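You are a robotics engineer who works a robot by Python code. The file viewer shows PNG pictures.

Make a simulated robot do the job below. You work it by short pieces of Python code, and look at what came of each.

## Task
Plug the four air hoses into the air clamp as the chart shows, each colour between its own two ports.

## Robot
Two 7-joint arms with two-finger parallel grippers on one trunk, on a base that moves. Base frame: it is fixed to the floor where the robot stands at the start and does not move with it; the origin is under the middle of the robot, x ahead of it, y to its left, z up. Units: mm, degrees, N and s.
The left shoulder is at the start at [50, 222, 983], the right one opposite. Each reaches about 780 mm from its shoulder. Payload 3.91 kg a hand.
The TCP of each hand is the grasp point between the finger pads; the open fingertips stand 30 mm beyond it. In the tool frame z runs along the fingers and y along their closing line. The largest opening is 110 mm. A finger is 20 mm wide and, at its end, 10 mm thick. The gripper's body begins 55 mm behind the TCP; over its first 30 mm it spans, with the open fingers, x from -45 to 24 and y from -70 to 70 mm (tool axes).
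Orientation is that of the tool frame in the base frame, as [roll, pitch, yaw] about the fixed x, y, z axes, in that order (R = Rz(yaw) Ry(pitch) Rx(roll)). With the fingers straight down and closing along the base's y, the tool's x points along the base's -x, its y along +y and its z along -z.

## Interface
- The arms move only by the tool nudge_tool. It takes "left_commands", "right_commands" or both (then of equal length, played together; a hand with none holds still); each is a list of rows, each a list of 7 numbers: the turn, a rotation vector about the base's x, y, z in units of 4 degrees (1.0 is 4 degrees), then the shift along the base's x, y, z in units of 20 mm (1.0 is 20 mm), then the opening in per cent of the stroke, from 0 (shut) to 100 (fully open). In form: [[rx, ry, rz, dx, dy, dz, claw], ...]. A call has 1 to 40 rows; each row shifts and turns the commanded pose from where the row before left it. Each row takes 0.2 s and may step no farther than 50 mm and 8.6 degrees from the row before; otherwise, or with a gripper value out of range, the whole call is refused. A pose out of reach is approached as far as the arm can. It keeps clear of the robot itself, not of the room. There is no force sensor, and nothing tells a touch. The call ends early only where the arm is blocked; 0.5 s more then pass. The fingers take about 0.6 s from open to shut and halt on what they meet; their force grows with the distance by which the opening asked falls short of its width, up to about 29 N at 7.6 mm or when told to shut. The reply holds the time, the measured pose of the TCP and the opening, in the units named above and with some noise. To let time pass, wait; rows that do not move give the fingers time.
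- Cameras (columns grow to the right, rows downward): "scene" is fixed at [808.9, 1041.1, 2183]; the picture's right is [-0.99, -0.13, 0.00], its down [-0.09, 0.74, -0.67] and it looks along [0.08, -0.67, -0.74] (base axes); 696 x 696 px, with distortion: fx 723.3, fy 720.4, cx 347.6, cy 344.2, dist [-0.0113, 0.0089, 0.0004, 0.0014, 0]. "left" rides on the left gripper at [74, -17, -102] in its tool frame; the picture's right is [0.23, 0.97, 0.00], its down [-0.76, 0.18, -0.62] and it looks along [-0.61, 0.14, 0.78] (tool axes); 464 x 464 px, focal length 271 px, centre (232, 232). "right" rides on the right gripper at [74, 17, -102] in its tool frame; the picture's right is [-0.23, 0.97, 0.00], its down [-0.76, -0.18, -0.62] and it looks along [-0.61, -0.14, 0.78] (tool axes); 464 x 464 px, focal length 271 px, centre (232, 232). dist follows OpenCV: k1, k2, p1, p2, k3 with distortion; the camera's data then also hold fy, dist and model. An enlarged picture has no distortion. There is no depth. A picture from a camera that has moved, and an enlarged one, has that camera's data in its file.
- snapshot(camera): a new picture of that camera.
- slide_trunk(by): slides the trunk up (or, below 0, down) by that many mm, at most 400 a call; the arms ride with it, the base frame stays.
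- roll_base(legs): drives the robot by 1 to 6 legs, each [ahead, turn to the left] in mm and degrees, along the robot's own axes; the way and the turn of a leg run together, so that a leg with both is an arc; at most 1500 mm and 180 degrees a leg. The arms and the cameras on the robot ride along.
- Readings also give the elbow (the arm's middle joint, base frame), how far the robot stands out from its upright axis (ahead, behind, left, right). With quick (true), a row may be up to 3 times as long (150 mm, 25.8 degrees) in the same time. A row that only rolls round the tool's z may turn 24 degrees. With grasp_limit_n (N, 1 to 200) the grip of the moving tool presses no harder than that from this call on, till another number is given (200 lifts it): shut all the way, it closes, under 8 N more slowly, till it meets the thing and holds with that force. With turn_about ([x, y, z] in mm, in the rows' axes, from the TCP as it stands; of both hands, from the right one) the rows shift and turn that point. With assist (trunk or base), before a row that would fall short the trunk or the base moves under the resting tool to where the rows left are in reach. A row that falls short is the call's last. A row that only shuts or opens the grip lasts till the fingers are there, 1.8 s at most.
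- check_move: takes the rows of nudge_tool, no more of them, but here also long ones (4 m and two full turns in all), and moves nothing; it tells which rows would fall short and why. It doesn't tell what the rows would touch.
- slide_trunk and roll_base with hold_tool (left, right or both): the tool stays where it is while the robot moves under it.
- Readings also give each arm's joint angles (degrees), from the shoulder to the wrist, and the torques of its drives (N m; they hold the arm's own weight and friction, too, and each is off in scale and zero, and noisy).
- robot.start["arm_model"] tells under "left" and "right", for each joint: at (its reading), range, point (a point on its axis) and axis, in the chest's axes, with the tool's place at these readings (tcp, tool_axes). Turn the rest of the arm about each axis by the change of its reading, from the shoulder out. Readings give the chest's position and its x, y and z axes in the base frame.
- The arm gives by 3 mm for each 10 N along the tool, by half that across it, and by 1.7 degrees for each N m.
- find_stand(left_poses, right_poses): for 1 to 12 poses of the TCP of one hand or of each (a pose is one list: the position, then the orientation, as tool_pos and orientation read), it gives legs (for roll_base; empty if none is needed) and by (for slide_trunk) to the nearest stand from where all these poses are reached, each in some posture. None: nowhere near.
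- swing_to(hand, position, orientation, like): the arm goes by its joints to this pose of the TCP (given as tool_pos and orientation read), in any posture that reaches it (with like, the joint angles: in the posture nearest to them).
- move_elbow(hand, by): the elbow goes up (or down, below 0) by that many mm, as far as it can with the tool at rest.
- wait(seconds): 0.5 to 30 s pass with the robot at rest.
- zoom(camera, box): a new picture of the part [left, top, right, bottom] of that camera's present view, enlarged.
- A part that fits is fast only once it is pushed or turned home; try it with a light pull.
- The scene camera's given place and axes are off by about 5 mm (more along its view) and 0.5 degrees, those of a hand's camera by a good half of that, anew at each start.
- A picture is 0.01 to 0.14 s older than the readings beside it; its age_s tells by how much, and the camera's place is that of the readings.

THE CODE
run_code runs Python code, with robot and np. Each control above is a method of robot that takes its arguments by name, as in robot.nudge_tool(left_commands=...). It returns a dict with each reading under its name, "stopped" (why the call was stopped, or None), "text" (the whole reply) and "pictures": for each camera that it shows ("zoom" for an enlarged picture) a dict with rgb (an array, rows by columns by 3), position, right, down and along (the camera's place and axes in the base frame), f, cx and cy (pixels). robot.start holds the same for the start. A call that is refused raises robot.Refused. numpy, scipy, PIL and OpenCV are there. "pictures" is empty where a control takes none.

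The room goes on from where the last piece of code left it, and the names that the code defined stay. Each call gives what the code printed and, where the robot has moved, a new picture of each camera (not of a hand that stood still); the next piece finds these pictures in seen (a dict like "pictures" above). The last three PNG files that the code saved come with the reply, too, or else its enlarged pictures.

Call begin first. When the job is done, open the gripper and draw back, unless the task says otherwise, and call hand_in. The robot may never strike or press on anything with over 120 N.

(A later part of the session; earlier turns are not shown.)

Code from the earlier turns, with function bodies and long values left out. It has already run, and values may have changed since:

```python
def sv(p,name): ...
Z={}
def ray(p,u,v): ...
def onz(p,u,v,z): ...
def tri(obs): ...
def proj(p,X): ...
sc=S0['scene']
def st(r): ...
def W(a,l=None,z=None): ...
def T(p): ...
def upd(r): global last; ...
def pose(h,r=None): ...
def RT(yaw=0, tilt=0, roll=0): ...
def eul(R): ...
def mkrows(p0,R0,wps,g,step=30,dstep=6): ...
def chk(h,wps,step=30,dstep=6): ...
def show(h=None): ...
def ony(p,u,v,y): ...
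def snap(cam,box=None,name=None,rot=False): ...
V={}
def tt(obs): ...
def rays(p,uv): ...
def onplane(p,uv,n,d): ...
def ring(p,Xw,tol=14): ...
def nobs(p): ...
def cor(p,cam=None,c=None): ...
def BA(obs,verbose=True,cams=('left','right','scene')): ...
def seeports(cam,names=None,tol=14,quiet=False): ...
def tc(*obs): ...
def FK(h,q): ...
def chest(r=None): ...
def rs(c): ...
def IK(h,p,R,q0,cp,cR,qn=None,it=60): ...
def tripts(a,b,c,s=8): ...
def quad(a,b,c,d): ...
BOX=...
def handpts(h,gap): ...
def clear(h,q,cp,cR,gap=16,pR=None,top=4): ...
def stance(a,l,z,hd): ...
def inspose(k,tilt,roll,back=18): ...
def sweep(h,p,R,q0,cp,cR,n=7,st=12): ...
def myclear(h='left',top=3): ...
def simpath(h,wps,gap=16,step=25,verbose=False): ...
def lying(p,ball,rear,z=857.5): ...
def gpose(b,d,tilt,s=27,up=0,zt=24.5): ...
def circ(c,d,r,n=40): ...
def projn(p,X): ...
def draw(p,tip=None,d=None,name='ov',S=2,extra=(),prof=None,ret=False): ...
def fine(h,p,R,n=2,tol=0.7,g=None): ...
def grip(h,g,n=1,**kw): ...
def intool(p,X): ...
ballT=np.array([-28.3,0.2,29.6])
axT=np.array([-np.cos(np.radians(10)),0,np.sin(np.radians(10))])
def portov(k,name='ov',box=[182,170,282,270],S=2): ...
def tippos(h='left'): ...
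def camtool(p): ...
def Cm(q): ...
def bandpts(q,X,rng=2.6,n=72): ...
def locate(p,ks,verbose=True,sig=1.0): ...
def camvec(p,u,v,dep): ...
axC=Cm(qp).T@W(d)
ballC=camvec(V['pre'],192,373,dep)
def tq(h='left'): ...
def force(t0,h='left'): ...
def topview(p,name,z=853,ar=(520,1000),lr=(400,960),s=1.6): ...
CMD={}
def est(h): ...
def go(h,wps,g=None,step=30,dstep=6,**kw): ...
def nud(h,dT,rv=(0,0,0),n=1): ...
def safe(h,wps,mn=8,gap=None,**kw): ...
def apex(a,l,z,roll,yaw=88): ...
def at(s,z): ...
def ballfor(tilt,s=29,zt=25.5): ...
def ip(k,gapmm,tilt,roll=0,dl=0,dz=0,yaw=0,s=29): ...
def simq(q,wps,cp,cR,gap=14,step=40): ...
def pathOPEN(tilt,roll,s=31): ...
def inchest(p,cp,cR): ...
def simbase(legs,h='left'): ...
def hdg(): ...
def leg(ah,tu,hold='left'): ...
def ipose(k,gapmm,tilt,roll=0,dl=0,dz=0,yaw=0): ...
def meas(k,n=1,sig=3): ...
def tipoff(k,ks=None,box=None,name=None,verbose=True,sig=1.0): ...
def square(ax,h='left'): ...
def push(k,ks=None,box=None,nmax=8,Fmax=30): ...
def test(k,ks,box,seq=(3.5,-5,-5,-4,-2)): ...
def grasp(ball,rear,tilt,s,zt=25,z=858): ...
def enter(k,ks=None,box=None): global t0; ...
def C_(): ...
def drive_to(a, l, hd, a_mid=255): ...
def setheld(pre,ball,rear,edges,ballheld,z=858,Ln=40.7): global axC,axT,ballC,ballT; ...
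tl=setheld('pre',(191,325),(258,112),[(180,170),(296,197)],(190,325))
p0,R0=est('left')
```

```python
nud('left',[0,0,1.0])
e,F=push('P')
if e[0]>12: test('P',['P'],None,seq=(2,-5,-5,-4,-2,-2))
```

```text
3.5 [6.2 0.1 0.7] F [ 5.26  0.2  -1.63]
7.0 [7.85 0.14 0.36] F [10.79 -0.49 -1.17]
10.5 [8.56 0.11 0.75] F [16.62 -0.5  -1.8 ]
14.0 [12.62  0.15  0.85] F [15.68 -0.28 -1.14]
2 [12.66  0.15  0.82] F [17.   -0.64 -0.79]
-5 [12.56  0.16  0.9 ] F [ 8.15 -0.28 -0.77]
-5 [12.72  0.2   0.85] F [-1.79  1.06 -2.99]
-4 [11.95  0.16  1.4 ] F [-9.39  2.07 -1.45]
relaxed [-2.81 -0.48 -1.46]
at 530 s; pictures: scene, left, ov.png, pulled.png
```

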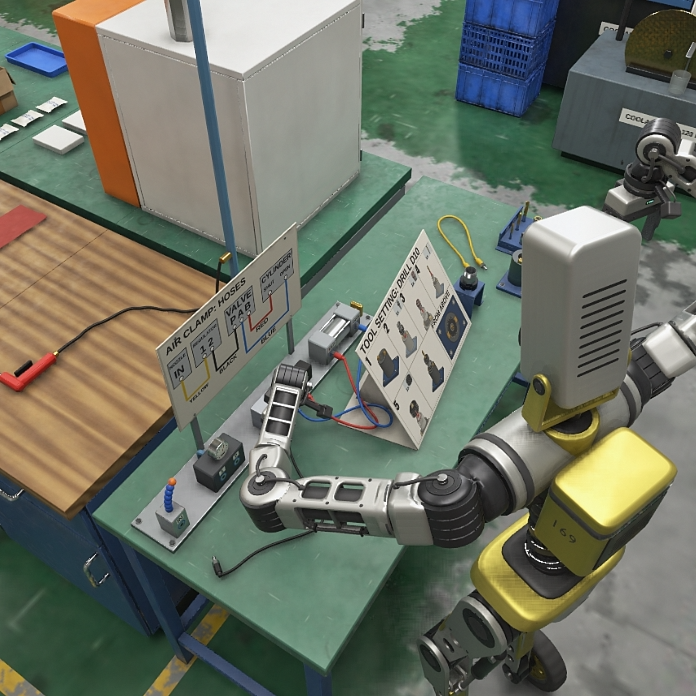

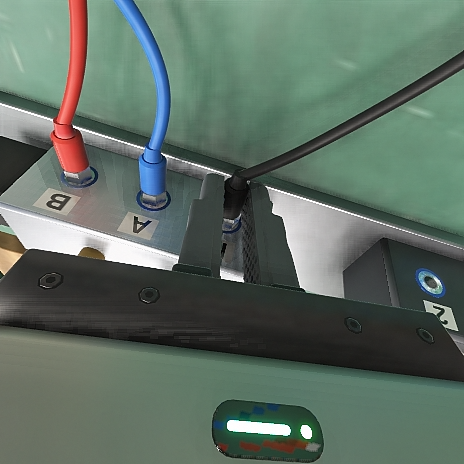

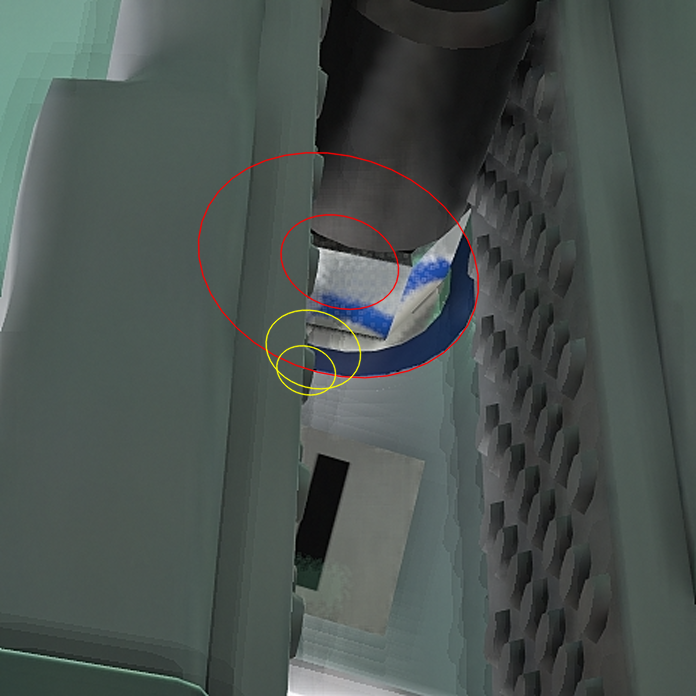

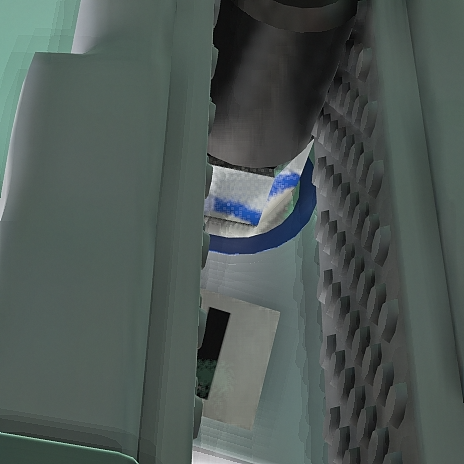

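```python
grip('left',22);CMD.clear();p0,R0=pose('left')
p1=p0-R0[:,2]*32+W(-3,0,0)
print(safe('left',[(p1,R0)],mn=2,step=6))
print(safe('left',[(W(870,680,990),RT(0,15,0)),(W(790,880,990),RT(0,15,0))],mn=5,step=20));show('left')
tv=topview(snap('left'),'top',ar=(740,940),lr=(780,980),s=3,z=858)
```

```text
([(16, 'fin', 'valve'), (33, 'fin', 'knobs'), (48, 'fin', 'table'), (63, 'body', 'knobs')], [69.0, 43.0, -79.0, 90.0, -117.0, 74.0, -110.0])
([(27, 'fin', 'valve'), (42, 'fin', 'knobs'), (53, 'fin', 'reg'), (63, 'fin', 'gauge')], [65.0, 104.0, -82.0, 122.0, -104.0, 62.0, -136.0])
left T [790.96 880.58 989.2 ] z [0.257, 0.001, -0.966] x [-0.966, 0.002, -0.257] gap 24.8 elb [ 516.24 1038.36 1262.6 ] q [62.2, 104.0, -79.7, 122.0, -104.3, 61.1, -136.4]
chest [ 333.81  557.4  1233.4 ] base [537.9, 362.7, -45.2] t 536.9
at 537 s; pictures: scene, left, top.png
```

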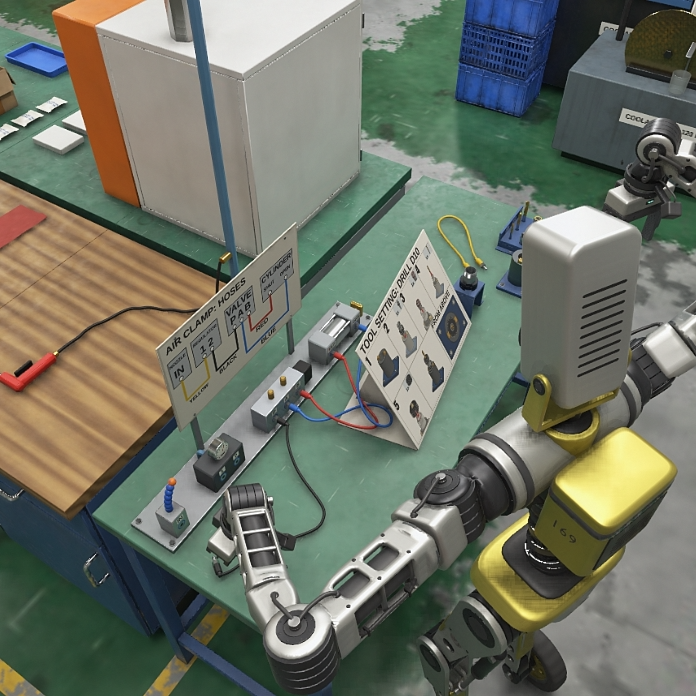

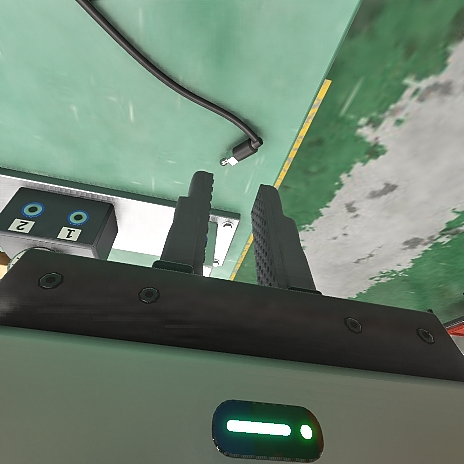

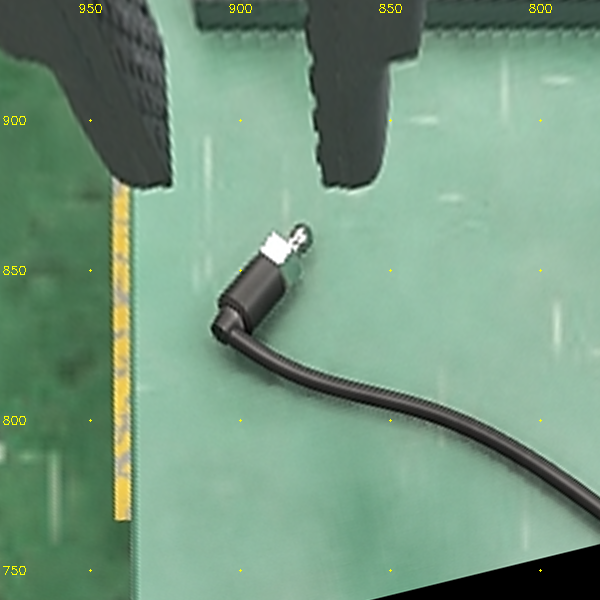

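```python
b=tv(301,236);r_=tv(232,318);d=(b-r_)/np.linalg.norm(b-r_);print(b,np.degrees(np.arctan2(d[1],d[0])))
c=b-d*28.5
for yaw in (-39,-30,-22):
  for tilt in (15,22):
    dd=np.array([np.cos(np.radians(yaw)),np.sin(np.radians(yaw)),0])
    w=[gpose(c,dd,tilt,s=0,up=40),gpose(c,dd,tilt,s=0)]
    print(yaw,tilt,simpath('left',w,30),chk('left',w)[:90])
```

```text
[861.33 879.67 858.  ] -40.07938396363597
-39 15 ([(-23, 'ik', 'fail'), (-2, 'fin', 'table'), (71, 'body', 'pipe'), (76, 'body', 'table')], [56.0, 91.0, -90.0, 96.0, -89.0, 42.0, -172.0]) left hand would fall short: row 5, 6, 7 (row 5: joint 7 at its end (1 is at the shoulder);
-39 22 ([(-29, 'ik', 'fail'), (-5, 'fin', 'table'), (69, 'body', 'table'), (81, 'body', 'pipe')], [65.0, 94.0, -101.0, 98.0, -84.0, 32.0, -172.0]) left hand would fall short: row 5, 6, 7 (row 5: joint 7 at its end (1 is at the shoulder);
-30 15 ([(-9, 'ik', 'fail'), (-1, 'fin', 'table'), (71, 'body', 'pipe'), (78, 'body', 'table')], [55.0, 91.0, -88.0, 98.0, -94.0, 42.0, -172.0]) left hand would fall short: row 5 (row 5: joint 7 at its end (1 is at the shoulder); short
-30 22 ([(-11, 'ik', 'fail'), (-2, 'fin', 'table'), (71, 'body', 'table'), (83, 'body', 'pipe')], [53.0, 94.0, -91.0, 100.0, -94.0, 31.0, -172.0]) left hand would fall short: row 6 (row 6: joint 7 at its end (1 is at the shoulder); short
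-22 15 ([(0, 'fin', 'table'), (71, 'body', 'pipe'), (79, 'body', 'table'), (83, 'body', 'nozzle')], [56.0, 91.0, -89.0, 100.0, -99.0, 42.0, -169.0]) every row is in reach
-22 22 ([(-1, 'fin', 'table'), (73, 'body', 'table'), (83, 'body', 'pipe'), (84, 'cam', 'table')], [55.0, 94.0, -93.0, 103.0, -103.0, 31.0, -166.0]) every row is in reach
at 537 s; pictures: scene
```

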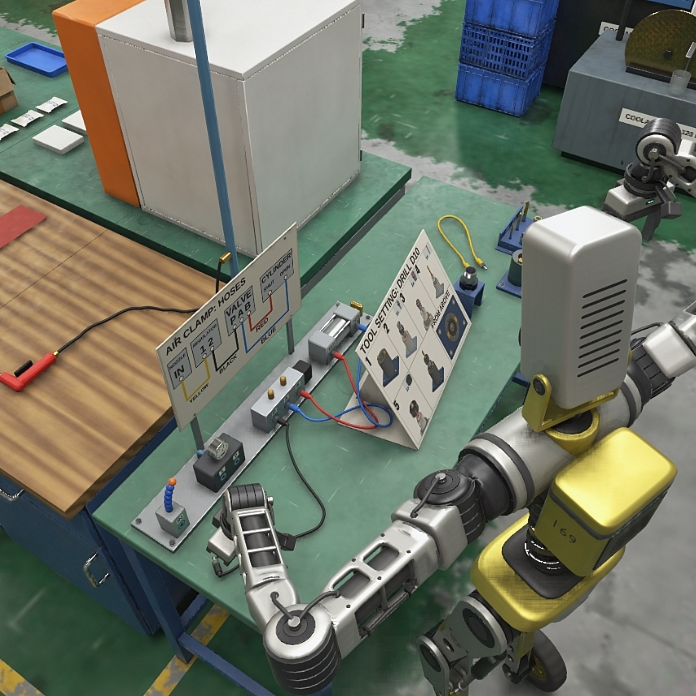

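```python
dd=np.array([np.cos(np.radians(-22)),np.sin(np.radians(-22)),0])
print(safe('left',[gpose(c,dd,15,s=0,up=40,zt=24.5)],g=30,step=15));show('left')
snap('left',[182,125,282,225],'pre')
```

```text
([(39, 'fin', 'table'), (82, 'body', 'pipe'), (96, 'fin', 'pipe'), (101, 'fin', 'nozzle')], [58.0, 97.0, -87.0, 105.0, -97.0, 47.0, -170.0])
left T [825.96 905.61 919.3 ] z [0.244, -0.095, -0.965] x [-0.894, 0.363, -0.262] gap 32.4 elb [ 549.13 1032.18 1245.3 ] q [56.5, 96.6, -85.6, 105.0, -97.1, 46.2, -170.5]
chest [ 333.81  557.4  1233.4 ] base [537.9, 362.7, -45.2] t 539.1
at 539 s; pictures: scene, left, pre.png
```

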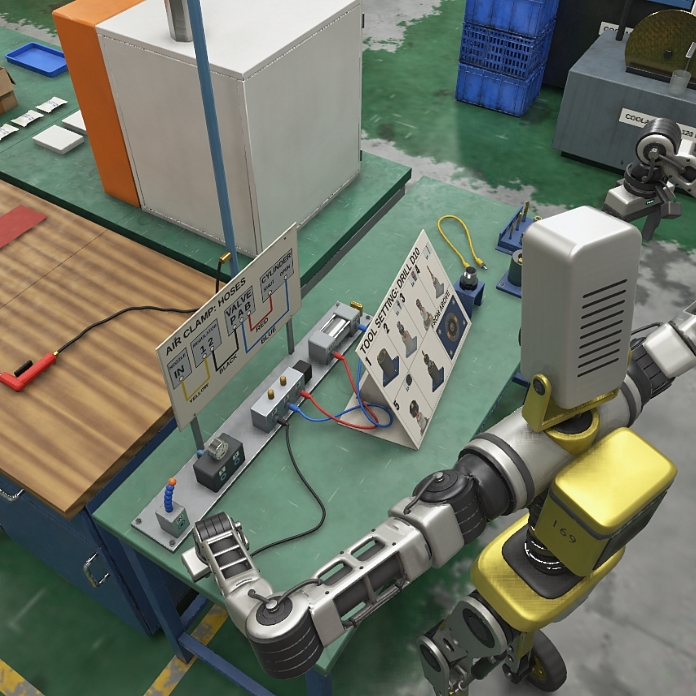

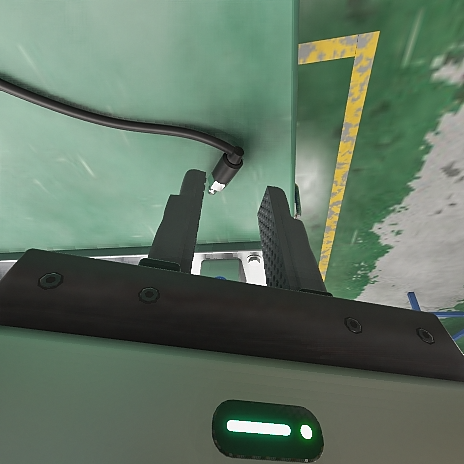

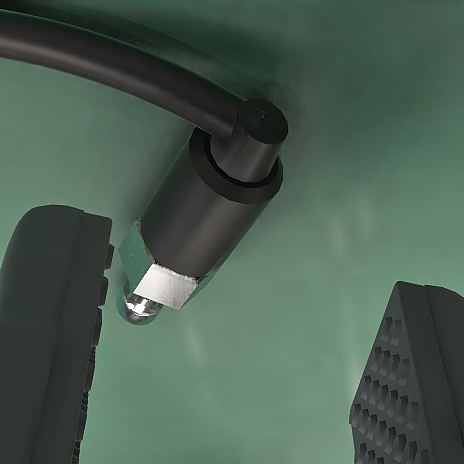

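```python
def pitched(pre,ball,rear,z=858,Ln=40.7):
    q=cor(V[pre])
    def ends(ph): return onz(q,*ball,z-9*np.sin(ph)),onz(q,*rear,z+32*np.sin(ph))
    phs=np.radians(np.arange(-10,22,.1));v=np.array([np.linalg.norm(np.subtract(*ends(p)))-Ln for p in phs])
    ph=phs[np.argmin(v**2+(np.degrees(phs)*0.05)**2)];B,Rr=map(T,ends(ph));d=(B-Rr)/np.linalg.norm(B-Rr)
    return B,d,np.degrees(ph),np.degrees(np.arctan2(d[1],d[0]))
B,d,ph,yaw=pitched('pre',(140,303),(239,163));print(B,d,ph,yaw,B-d*28.5)
draw(V['pre'],W(B+3*d),W(d),'ov',S=1.5,prof=[(3,3.5),(13,8),(20,8),(42.2,7),(43.7,5.6),(52,4)])
```

```text
[861.95 881.61 855.84] [ 0.81 -0.53 -0.24] 13.899999999999913 -32.95936278557738 [838.75 896.66 862.74]
at 539 s; pictures: ov.png
```

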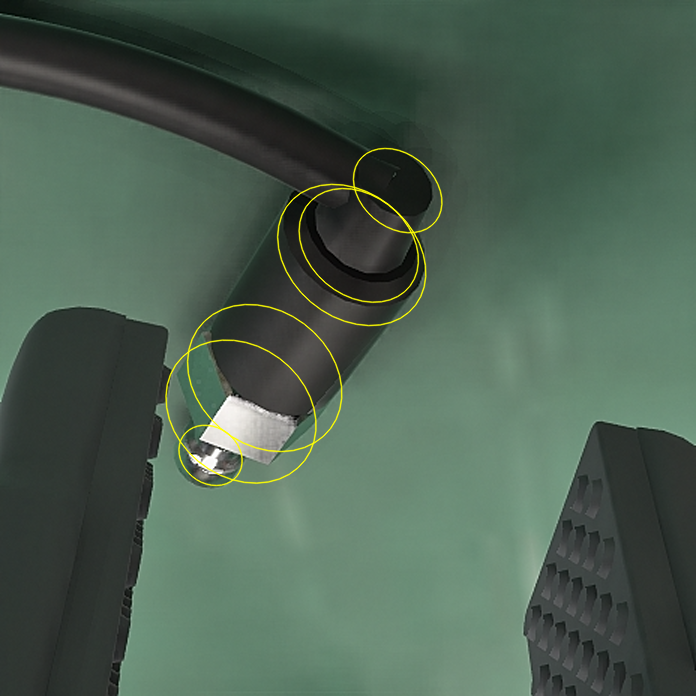

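```python
c=B-d*28;c[2]=858.5
dd=np.array([np.cos(np.radians(-21)),np.sin(np.radians(-21)),0])
pg,Rg=gpose(c,dd,11,s=0,zt=25)
print(safe('left',[(pg-Rg[:,2]*18,Rg)],step=10));safe('left',[(pg,Rg)],step=5);show('left')
snap('left',[182,160,282,260],'pre0')
for g in (20,15,11): print(grip('left',g,n=2))
snap('left',[182,160,282,260],'pre')
print(grip('left',0));upd(robot.wait(seconds=0.5))
snap('left',[182,160,282,260],'held0')
```

```text
([(19, 'fin', 'table'), (69, 'body', 'pipe'), (88, 'body', 'nozzle'), (93, 'fin', 'pipe')], [56.0, 91.0, -85.0, 101.0, -97.0, 50.0, -169.0])
left T [834.93 898.43 883.3 ] z [0.179, -0.072, -0.981] x [-0.917, 0.348, -0.193] gap 32.4 elb [ 580.02 1021.31 1222.1 ] q [54.4, 89.3, -86.2, 98.3, -97.9, 47.7, -168.7]
chest [ 333.77  557.49 1233.4 ] base [537.9, 362.7, -45.2] t 542.2
21.5
16.7
13.9
12.5
at 546 s; pictures: scene, left, pre0.png, pre.png, held0.png
```

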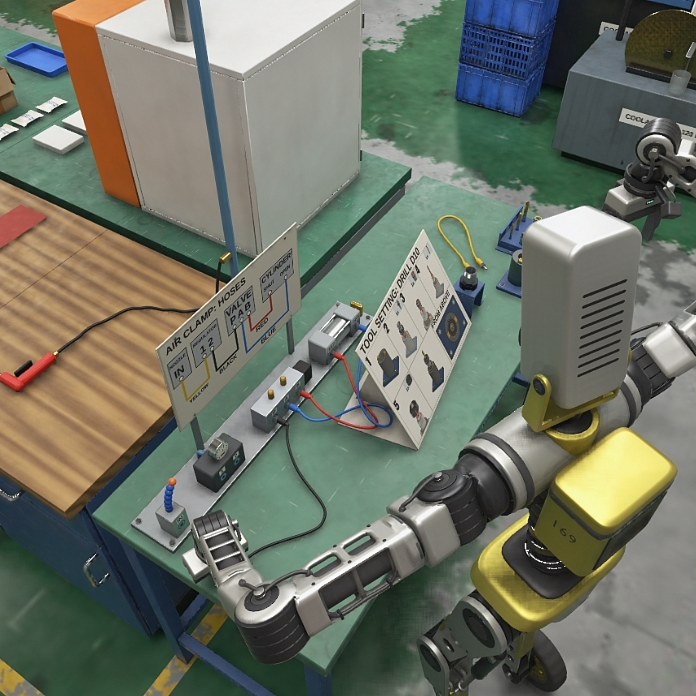

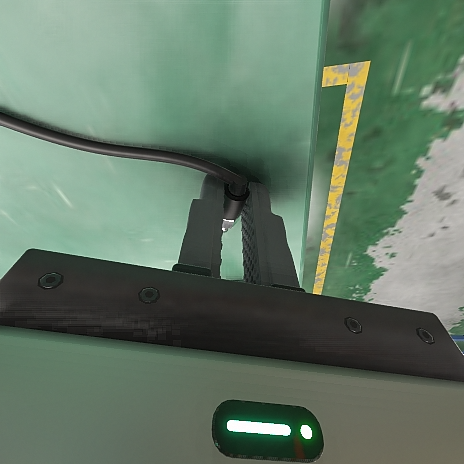

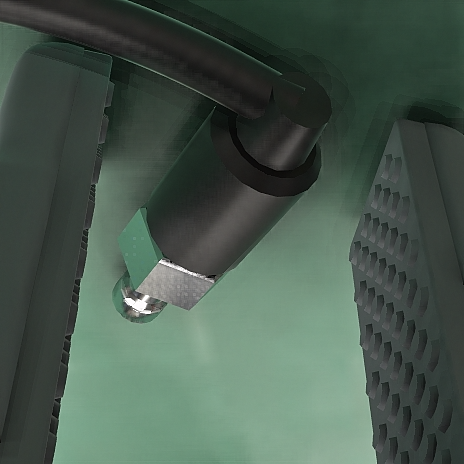

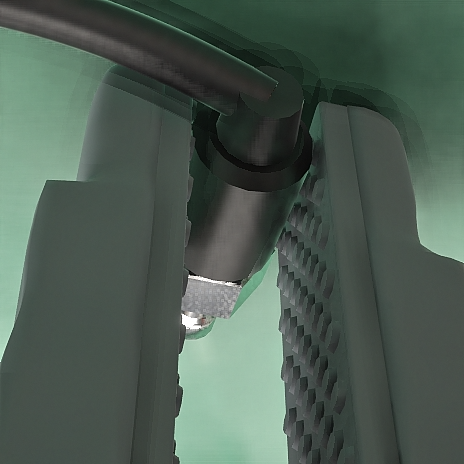

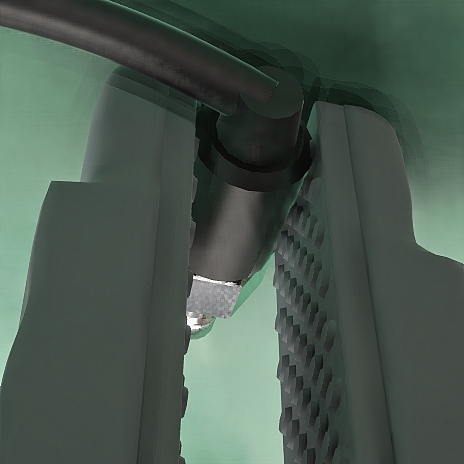

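```python
tl=setheld('held0',(190,315),(255,133),[(180,190),(296,217)],(190,315))
p0,R0=est('left')
print(safe('left',[(p0+W(0,-5,45),RT(-15,15)),(W(860,780,935),RT(0,tl)),ipose('2',14,tl,0,dz=4,dl=22)],step=12,dstep=4));show('left')
snap('left',[182,160,282,260],'held1')
print(meas('2'))
```

```text
len(ph) [(-8, np.float64(28.7)), (-4, np.float64(30.8)), (0, np.float64(33.1)), (4, np.float64(35.8)), (8, np.float64(38.6))]
pitch 10.69999999999991 dia 14.070618074466543 dep 172.88728313956352 ballT [-27.89   0.7   32.98] tilt 21.607429142942856
([(24, 'fin', 'table'), (35, 'fin', 'reg'), (49, 'body', 'gauge'), (53, 'fin', 'gauge')], [61.0, 65.0, -81.0, 105.0, -127.0, 67.0, -113.0])
left T [888.86 718.9  917.7 ] z [0.368, -0.002, -0.93] x [-0.93, 0.0, -0.368] gap 12.5 elb [ 666.09  950.78 1173.8 ] q [62.1, 65.6, -82.8, 105.0, -126.6, 65.9, -112.2]
chest [ 335.31  556.77 1235.4 ] base [537.9, 362.7, -45.2] t 551.2
loc [ 0.6  -0.93  0.64] {'2': 32} rms 0.025
[945.2  698.23 892.36]
at 551 s; pictures: scene, left, held1.png
```

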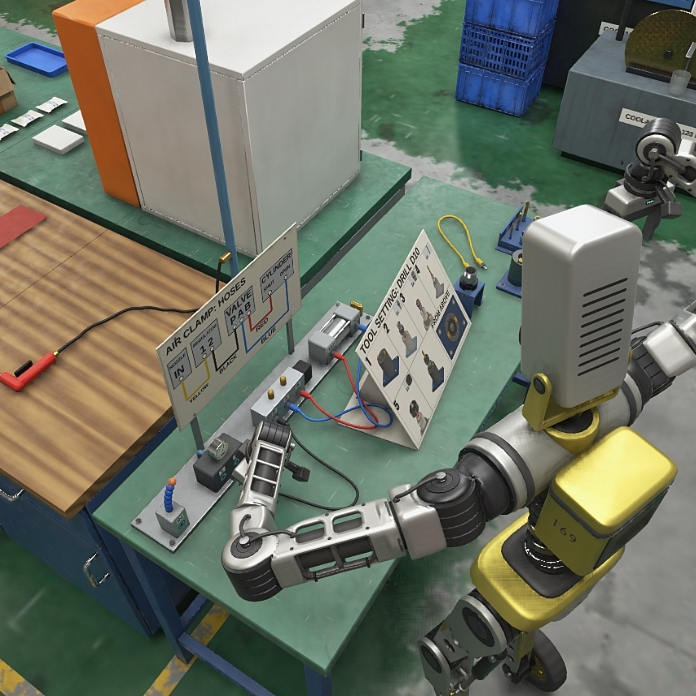

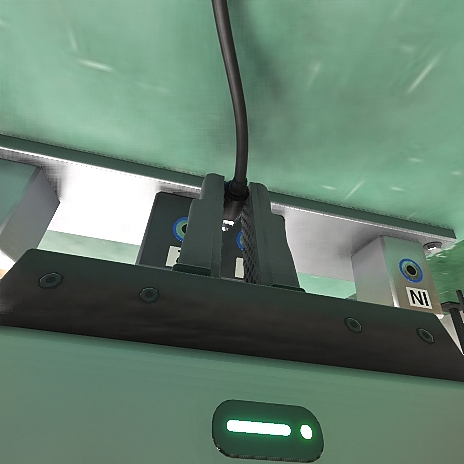

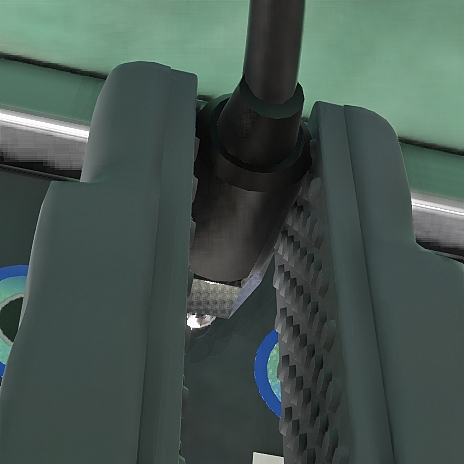

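```python
print(safe('left',[ipose('2',5,tl,0,dl=-4)],step=8,dstep=3));print(myclear())
enter('2')
```

```text
([(26, 'fin', 'reg'), (32, 'fin', 'table'), (39, 'body', 'gauge'), (46, 'fin', 'gauge')], [63.0, 60.0, -83.0, 102.0, -127.0, 68.0, -111.0])
[(26, 'fin', 'reg'), (33, 'fin', 'table'), (39, 'body', 'gauge')]
loc [ 0.65 -0.73  0.76] {'2': 29} rms 0.024
tip-port [-4.14 -2.75  0.84] axis [1. 0. 0.]
loc [0.71 0.79 1.4 ] {'2': 23} rms 0.022
tip-port [-2.35 -0.24 -0.28] axis [ 1. -0. -0.]
loc [0.63 0.49 1.04] {'2': 23} rms 0.027
tip-port [-1.23  0.22 -0.41] axis [ 1. -0.  0.]
loc [ 0.83 -0.9   1.  ] {'2': 24} rms 0.029
tip-port [ 1.26 -0.52 -0.22] axis [ 1. -0.  0.]
F [-0.35  0.07  1.1 ]
loc [0.18 0.7  0.45] {'2': 23} rms 0.039
tip-port [ 3.02 -0.14  0.19] axis [ 1. -0.  0.]
F [ 2.98  0.38 -0.36]
at 557 s; pictures: scene, left, ov0.png, ov1.png, ov2.png
```

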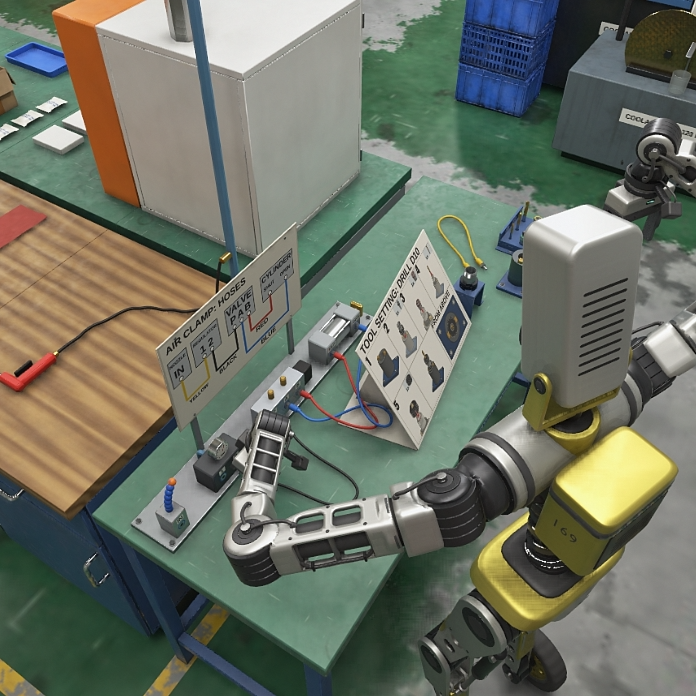

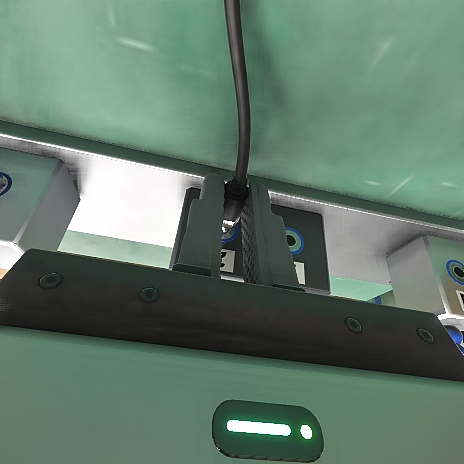

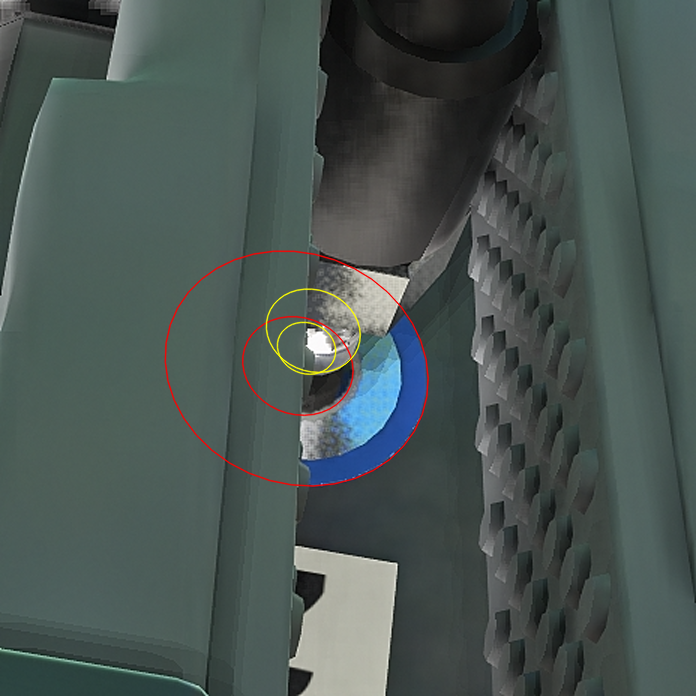

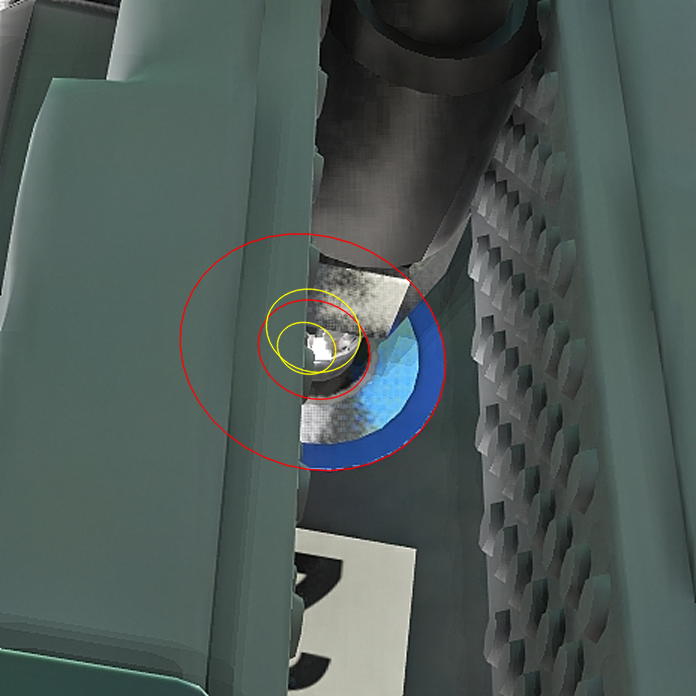

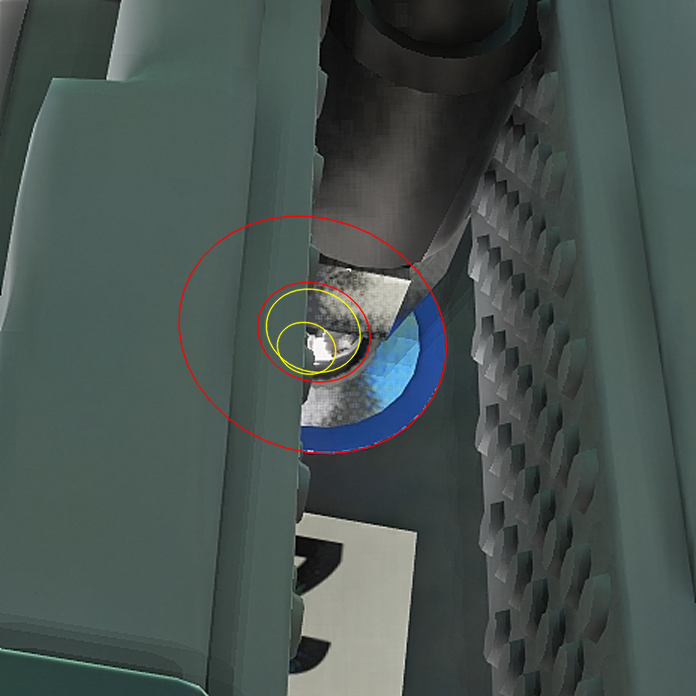

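```python
nud('left',[0,0,0.4])
e,F=push('2',Fmax=26)
if e[0]>12: test('2',['2'],None,seq=(2,-5,-5,-4,-2,-2))
```

```text
3.5 [ 5.94 -0.08  0.29] F [ 4.65  0.81 -0.07]
7.0 [ 8.41  0.18 -0.49] F [8.58 1.33 1.01]
10.5 [ 7.98 -0.12  0.52] F [14.6  -0.03 -0.81]
14.0 [13.69  0.11 -0.09] F [12.7   0.14  0.04]
2 [13.03  0.04  0.19] F [17.2  -0.1   0.17]
-5 [12.83 -0.02  0.37] F [ 8.25 -0.71  0.28]
-5 [13.48  0.22  0.05] F [-1.99  0.81  0.93]
-4 [11.71 -0.12  1.04] F [-11.32   1.15   1.01]
relaxed [-3.27  1.16  2.18]
at 567 s; pictures: scene, left, ov.png, pulled.png
```

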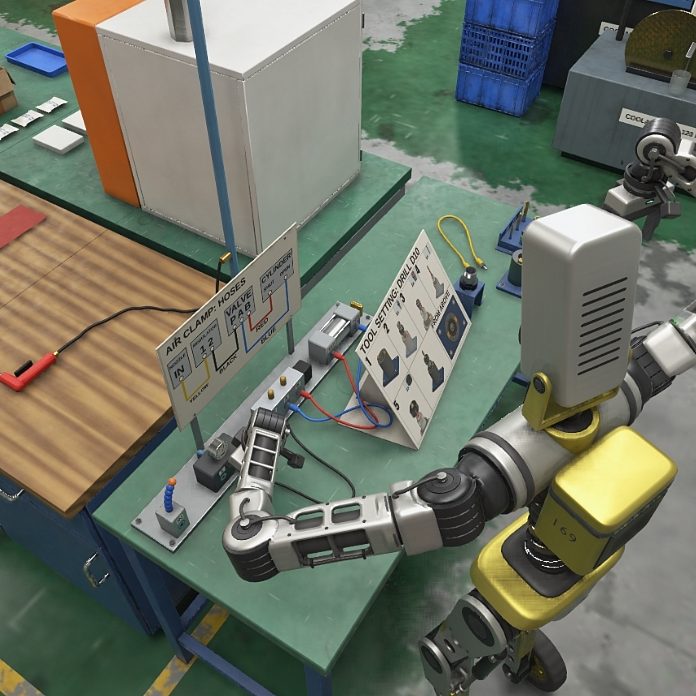

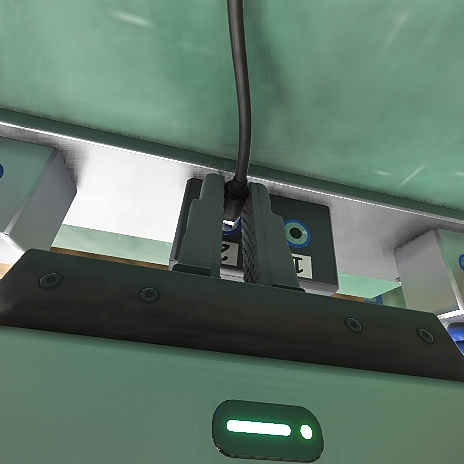

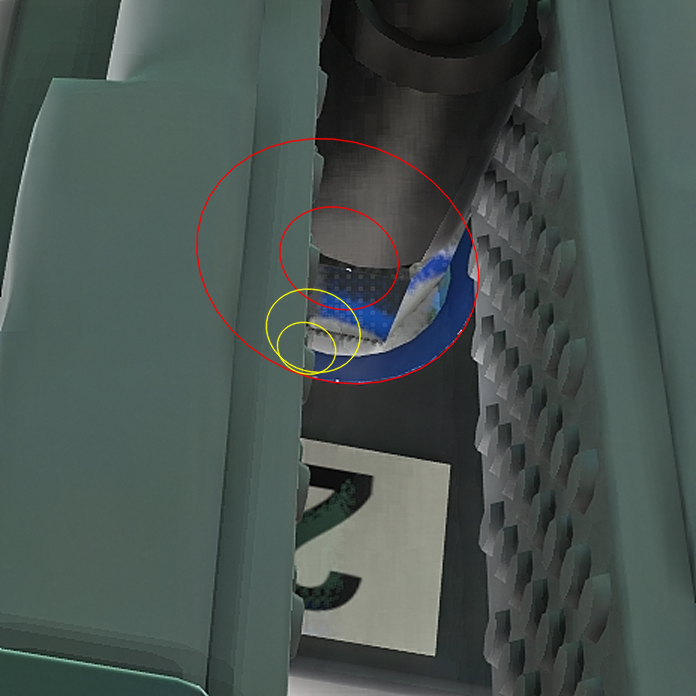

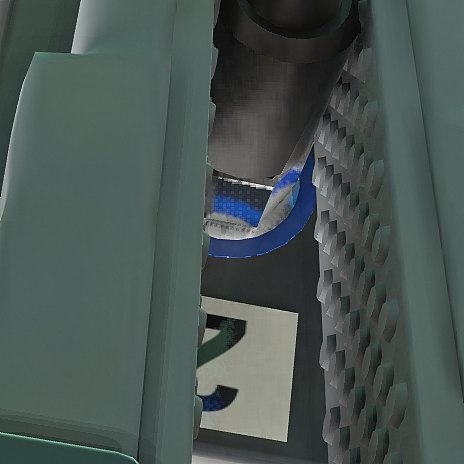

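```python
grip('left',22);CMD.clear();p0,R0=pose('left')
p1=p0-R0[:,2]*34+W(3,0,4)
print(safe('left',[(p1,R0)],mn=2,step=6))
print(safe('left',[(W(850,730,1020),RT(0,20,0)),(W(740,800,1240),RT(10,30))],mn=5,step=20));show('left')
q=cor(V['c2'])
for n,(u,v,z) in {'y1 ball':(612,311,858),'y1 rear':(563,258,858),'y2 rear':(495,284,858),'apex':(378,10,854),'chuck top':(523,320,960),'stand':(607,393,915)}.items(): print(n,T(onz(q,u,v,z)))
q=cor(Z['far'])
for n,(u,v,z) in {'nut':(120,365,868),'fixture':(433,338,935),'rack':(333,308,852),'rack2':(428,160,920),'drill':(442,145,960)}.items(): print(n,T(onz(q,u,v,z)))
```

```text
([(13, 'fin', 'reg'), (27, 'fin', 'gauge'), (41, 'body', 'gauge'), (50, 'fin', 'table')], [68.0, 62.0, -82.0, 102.0, -123.0, 70.0, -114.0])
([(-4, 'ik', 'fail'), (38, 'fin', 'reg'), (42, 'fin', 'gauge'), (81, 'body', 'gauge')], [102.0, 87.0, -54.0, 135.0, -86.0, 115.0, -107.0])
left T [ 739.46  800.29 1238.3 ] z [0.492, 0.083, -0.867] x [-0.854, -0.151, -0.498] gap 24.8 elb [ 583.57 1020.55 1245.3 ] q [97.0, 87.8, -49.9, 135.8, -85.7, 115.5, -107.0]
chest [ 334.56  557.2  1228.7 ] base [537.9, 362.7, -45.2] t 574.4
y1 ball [ 781.23 -179.21  858.  ]
y1 rear [ 817.58 -201.5   858.  ]
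y2 rear [ 836.71 -166.84  858.  ]
apex [ 984.17 -331.11  854.  ]
chuck top [773.69 -39.82 960.  ]
stand [738.36 -64.75 915.  ]
nut [ 903.16 -106.63  868.  ]
fixture [ 686.6  -190.37  935.  ]
rack [ 796.89 -279.8   852.  ]
rack2 [ 784.81 -415.62  920.  ]
drill [ 767.63 -386.2   960.  ]
at 574 s; pictures: scene, left
```

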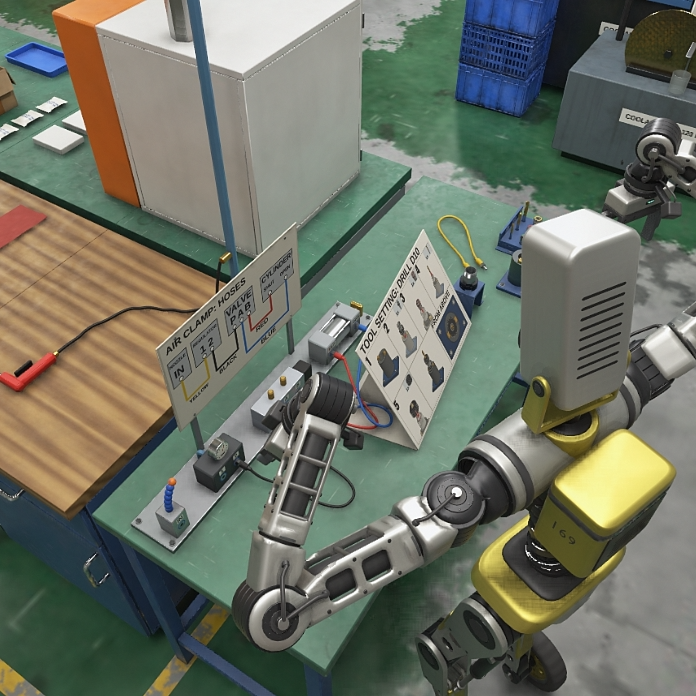

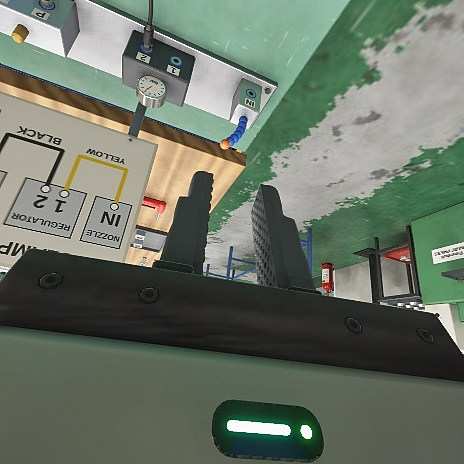

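```python
q=cor(sc)
print('tank',T(onz(q,556,154,0)),T(onz(q,690,195,0)),'leg foot',T(onz(q,525,418,0)))
drive_to(335,-385,-30,a_mid=245)
show()
```

```text
tank [ 1181.78 -2187.21     0.  ] [  471.78 -2197.86     0.  ] leg foot [ 613.43 -441.06    0.  ]
(-95, 0) chest [ 243.  590. 1229.] hd -20.0 tool [ 647.  833. 1238.] elb [ 495. 1052. 1246.] [97.0, 88.0, -50.0, 136.0, -86.0, 116.0, -107.0]
(0, -70) chest [ 244.  590. 1229.] hd -90.8 tool [ 608.  289. 1237.] elb [ 762.  509. 1242.] [97.0, 88.0, -50.0, 136.0, -86.0, 116.0, -107.0]
(923, 0) chest [ 248. -330. 1229.] hd -88.6 tool [ 623. -617. 1238.] elb [ 770. -392. 1246.] [97.0, 88.0, -50.0, 136.0, -86.0, 116.0, -107.0]
(0, 59) chest [ 248. -331. 1229.] hd -29.6 tool [ 688. -156. 1238.] elb [ 568.   84. 1247.] [97.0, 88.0, -50.0, 136.0, -86.0, 116.0, -107.0]
STOPPED stopped in leg 1: the robot was blocked (the scanner: something stands in the base's way); the commanded pose is now the measured one
(100, 0) chest [ 305. -362. 1230.] hd -29.2 tool [ 744. -189. 1237.] elb [ 628.   53. 1246.] [97.0, 88.0, -50.0, 136.0, -86.0, 116.0, -107.0]
t: 591.4
left_tool_pos: [594.9, -485.6, 1236.8]
left_orientation: [-179.7, 30.0, 155.8]
left_finger_gap: 24.8
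left_joint angles: [96.8, 87.6, -49.7, 135.8, -85.7, 115.5, -106.8]
left_joint torques: [6.4, -1.27, 4.74, -2.65, -0.49, -0.14, -0.06]
left_elbow: [591.0, -217.6, 1246.2]
right_tool_pos: [-34.3, -847.6, 1351.0]
right_orientation: [179.9, -0.4, 116.4]
right_finger_gap: 110.1
right_joint angles: [23.7, 127.1, 17.3, 106.5, -39.3, 115.0, -144.8]
right_joint torques: [2.04, 6.59, 3.45, -3.08, 0.02, -0.01, -0.06]
right_elbow: [-253.4, -715.3, 1405.9]
trunk travel left (down, up): [-471.0, 11.0]
robot x, y, heading: [126.1, -451.7, -54.2]
stands out: [328.0, 293.0, 582.0, 529.0]
chest position: [123.7, -457.1, 1229.5]
chest axes: [[0.58, -0.8146, 0.0], [0.8146, 0.58, 0.0], [0.0, 0.0, 1.0]]
stopped in leg 1: the robot was blocked (the scanner: something stands in the base's way); the commanded pose is now the measured one
Traceback (most recent call last):
  File "code118", line 3, in <module>
    drive_to(335,-385,-30,a_mid=245)
    ~~~~~~~~^^^^^^^^^^^^^^^^^^^^^^^^
  File "code103", line 7, in drive_to
    leg((a-C_()[0])/np.cos(np.radians(hdg())),0,None)
    ~~~^^^^^^^^^^^^^^^^^^^^^^^^^^^^^^^^^^^^^^^^^^^^^^
  File "code73", line 7, in leg
    if r.get('stopped') or (hold and np.linalg.norm(pose('left')[0]-p0)>20): print(r['text']);raise RuntimeError('base')
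                                                                                              ^^^^^^^^^^^^^^^^^^^^^^^^^^
RuntimeError: base
at 591 s; pictures: scene, right, left
```

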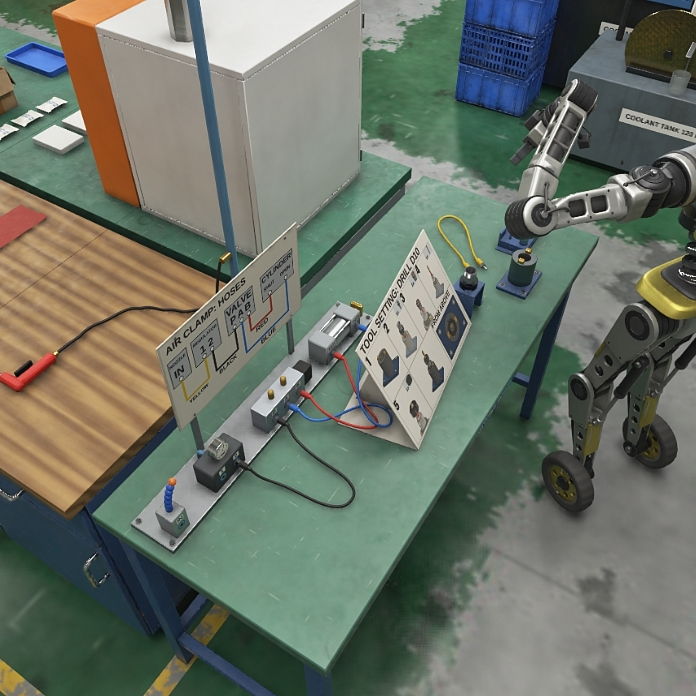

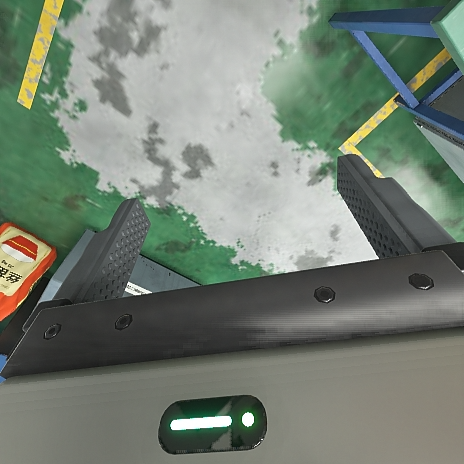

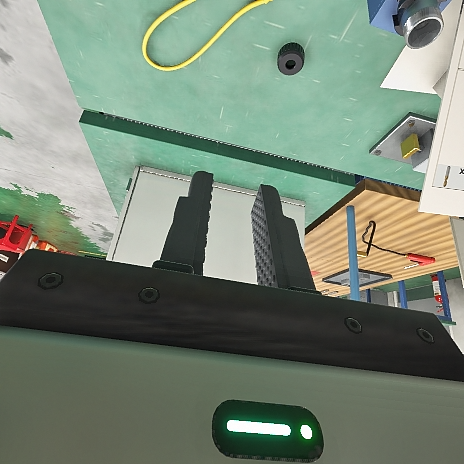

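```python
BOX.update({'chuck':((730,-75,850),(810,5,970)),'fixture':((640,-245,850),(735,-140,950)),'rack':((700,-420,850),(810,-270,975)),'nut':((880,-130,850),(925,-85,880))})
print(safe('left',[(W(860,-260,1130),RT(30,15))],step=25))
upd(robot.slide_trunk(by=-90,hold_tool='left'));CMD.clear()
print(safe('left',[(W(930,-320,1020),RT(51,0))],step=20));show('left')
tv=topview(snap('left'),'top',ar=(760,1040),lr=(-400,-120),s=2.5,z=854)
```

```text
([(132, 'fin', 'rack'), (158, 'upper', 'card'), (161, 'fore', 'card'), (186, 'fin', 'fixture')], [83.0, 65.0, -65.0, 107.0, -103.0, 111.0, -84.0])
([(91, 'fin', 'rack'), (112, 'body', 'rack'), (139, 'upper', 'chuck'), (140, 'fin', 'table')], [95.0, 50.0, -85.0, 73.0, -89.0, 100.0, -76.0])
left T [ 929.95 -318.53 1018.5 ] z [-0.001, 0.001, -1.0] x [-0.625, -0.78, 0.0] gap 24.8 elb [ 741.39 -103.47 1172.8 ] q [99.0, 50.6, -91.6, 73.5, -86.0, 96.9, -76.0]
chest [ 304.71 -361.93 1141.  ] base [126.1, -451.7, -54.2] t 598.3
at 598 s; pictures: scene, right, left, top.png
```

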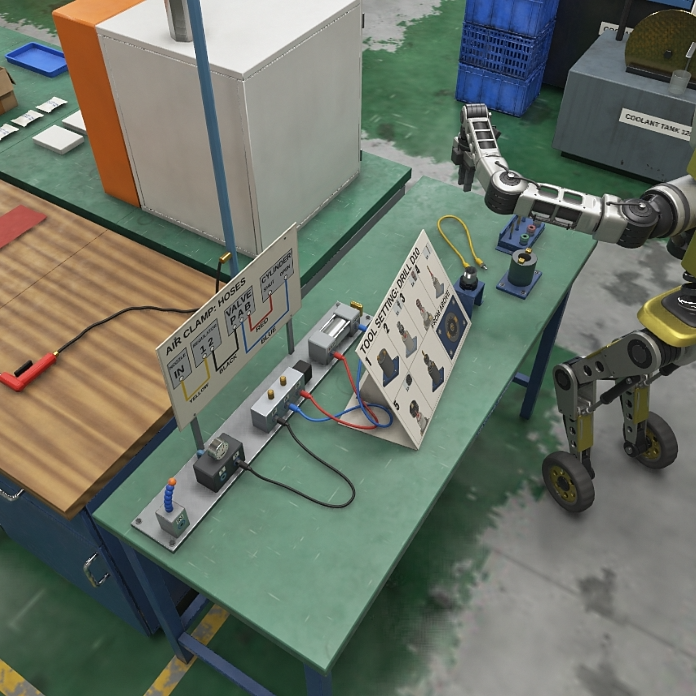

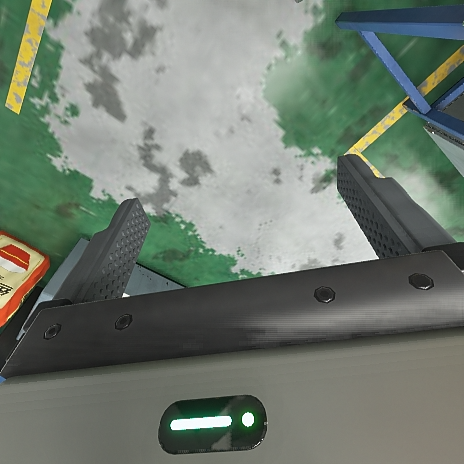

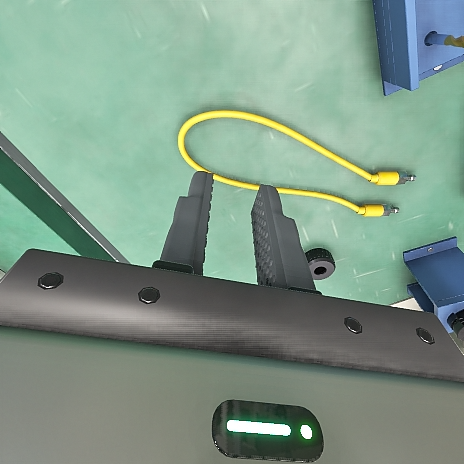

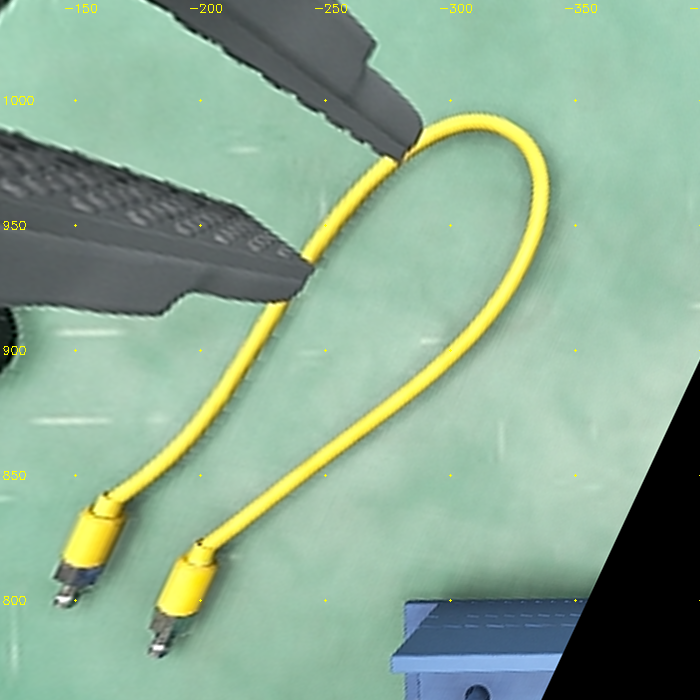

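```python
Rg=RT(229,0)
print(safe('left',[(W(960,-325,1000),RT(140,0)),(W(986,-328,960),Rg),(W(986,-328,925),Rg)],step=20,dstep=8,g=26));show('left')
tv=topview(snap('left'),'top',ar=(920,1040),lr=(-390,-270),s=4,z=854)
```

```text
([(45, 'fin', 'table'), (98, 'fin', 'rack'), (108, 'body', 'rack'), (115, 'fore', 'rack')], [90.0, 40.0, -96.0, 51.0, -86.0, 85.0, 89.0])
left T [ 985.65 -329.63  925.7 ] z [-0.004, -0.002, -1.0] x [0.652, 0.758, -0.003] gap 28.7 elb [ 755.52 -159.55 1140.2 ] q [89.2, 40.0, -95.5, 50.7, -86.5, 85.1, 89.4]
chest [ 305.37 -362.4  1144.4 ] base [126.1, -451.7, -54.2] t 604.3
at 604 s; pictures: scene, left, top.png
```

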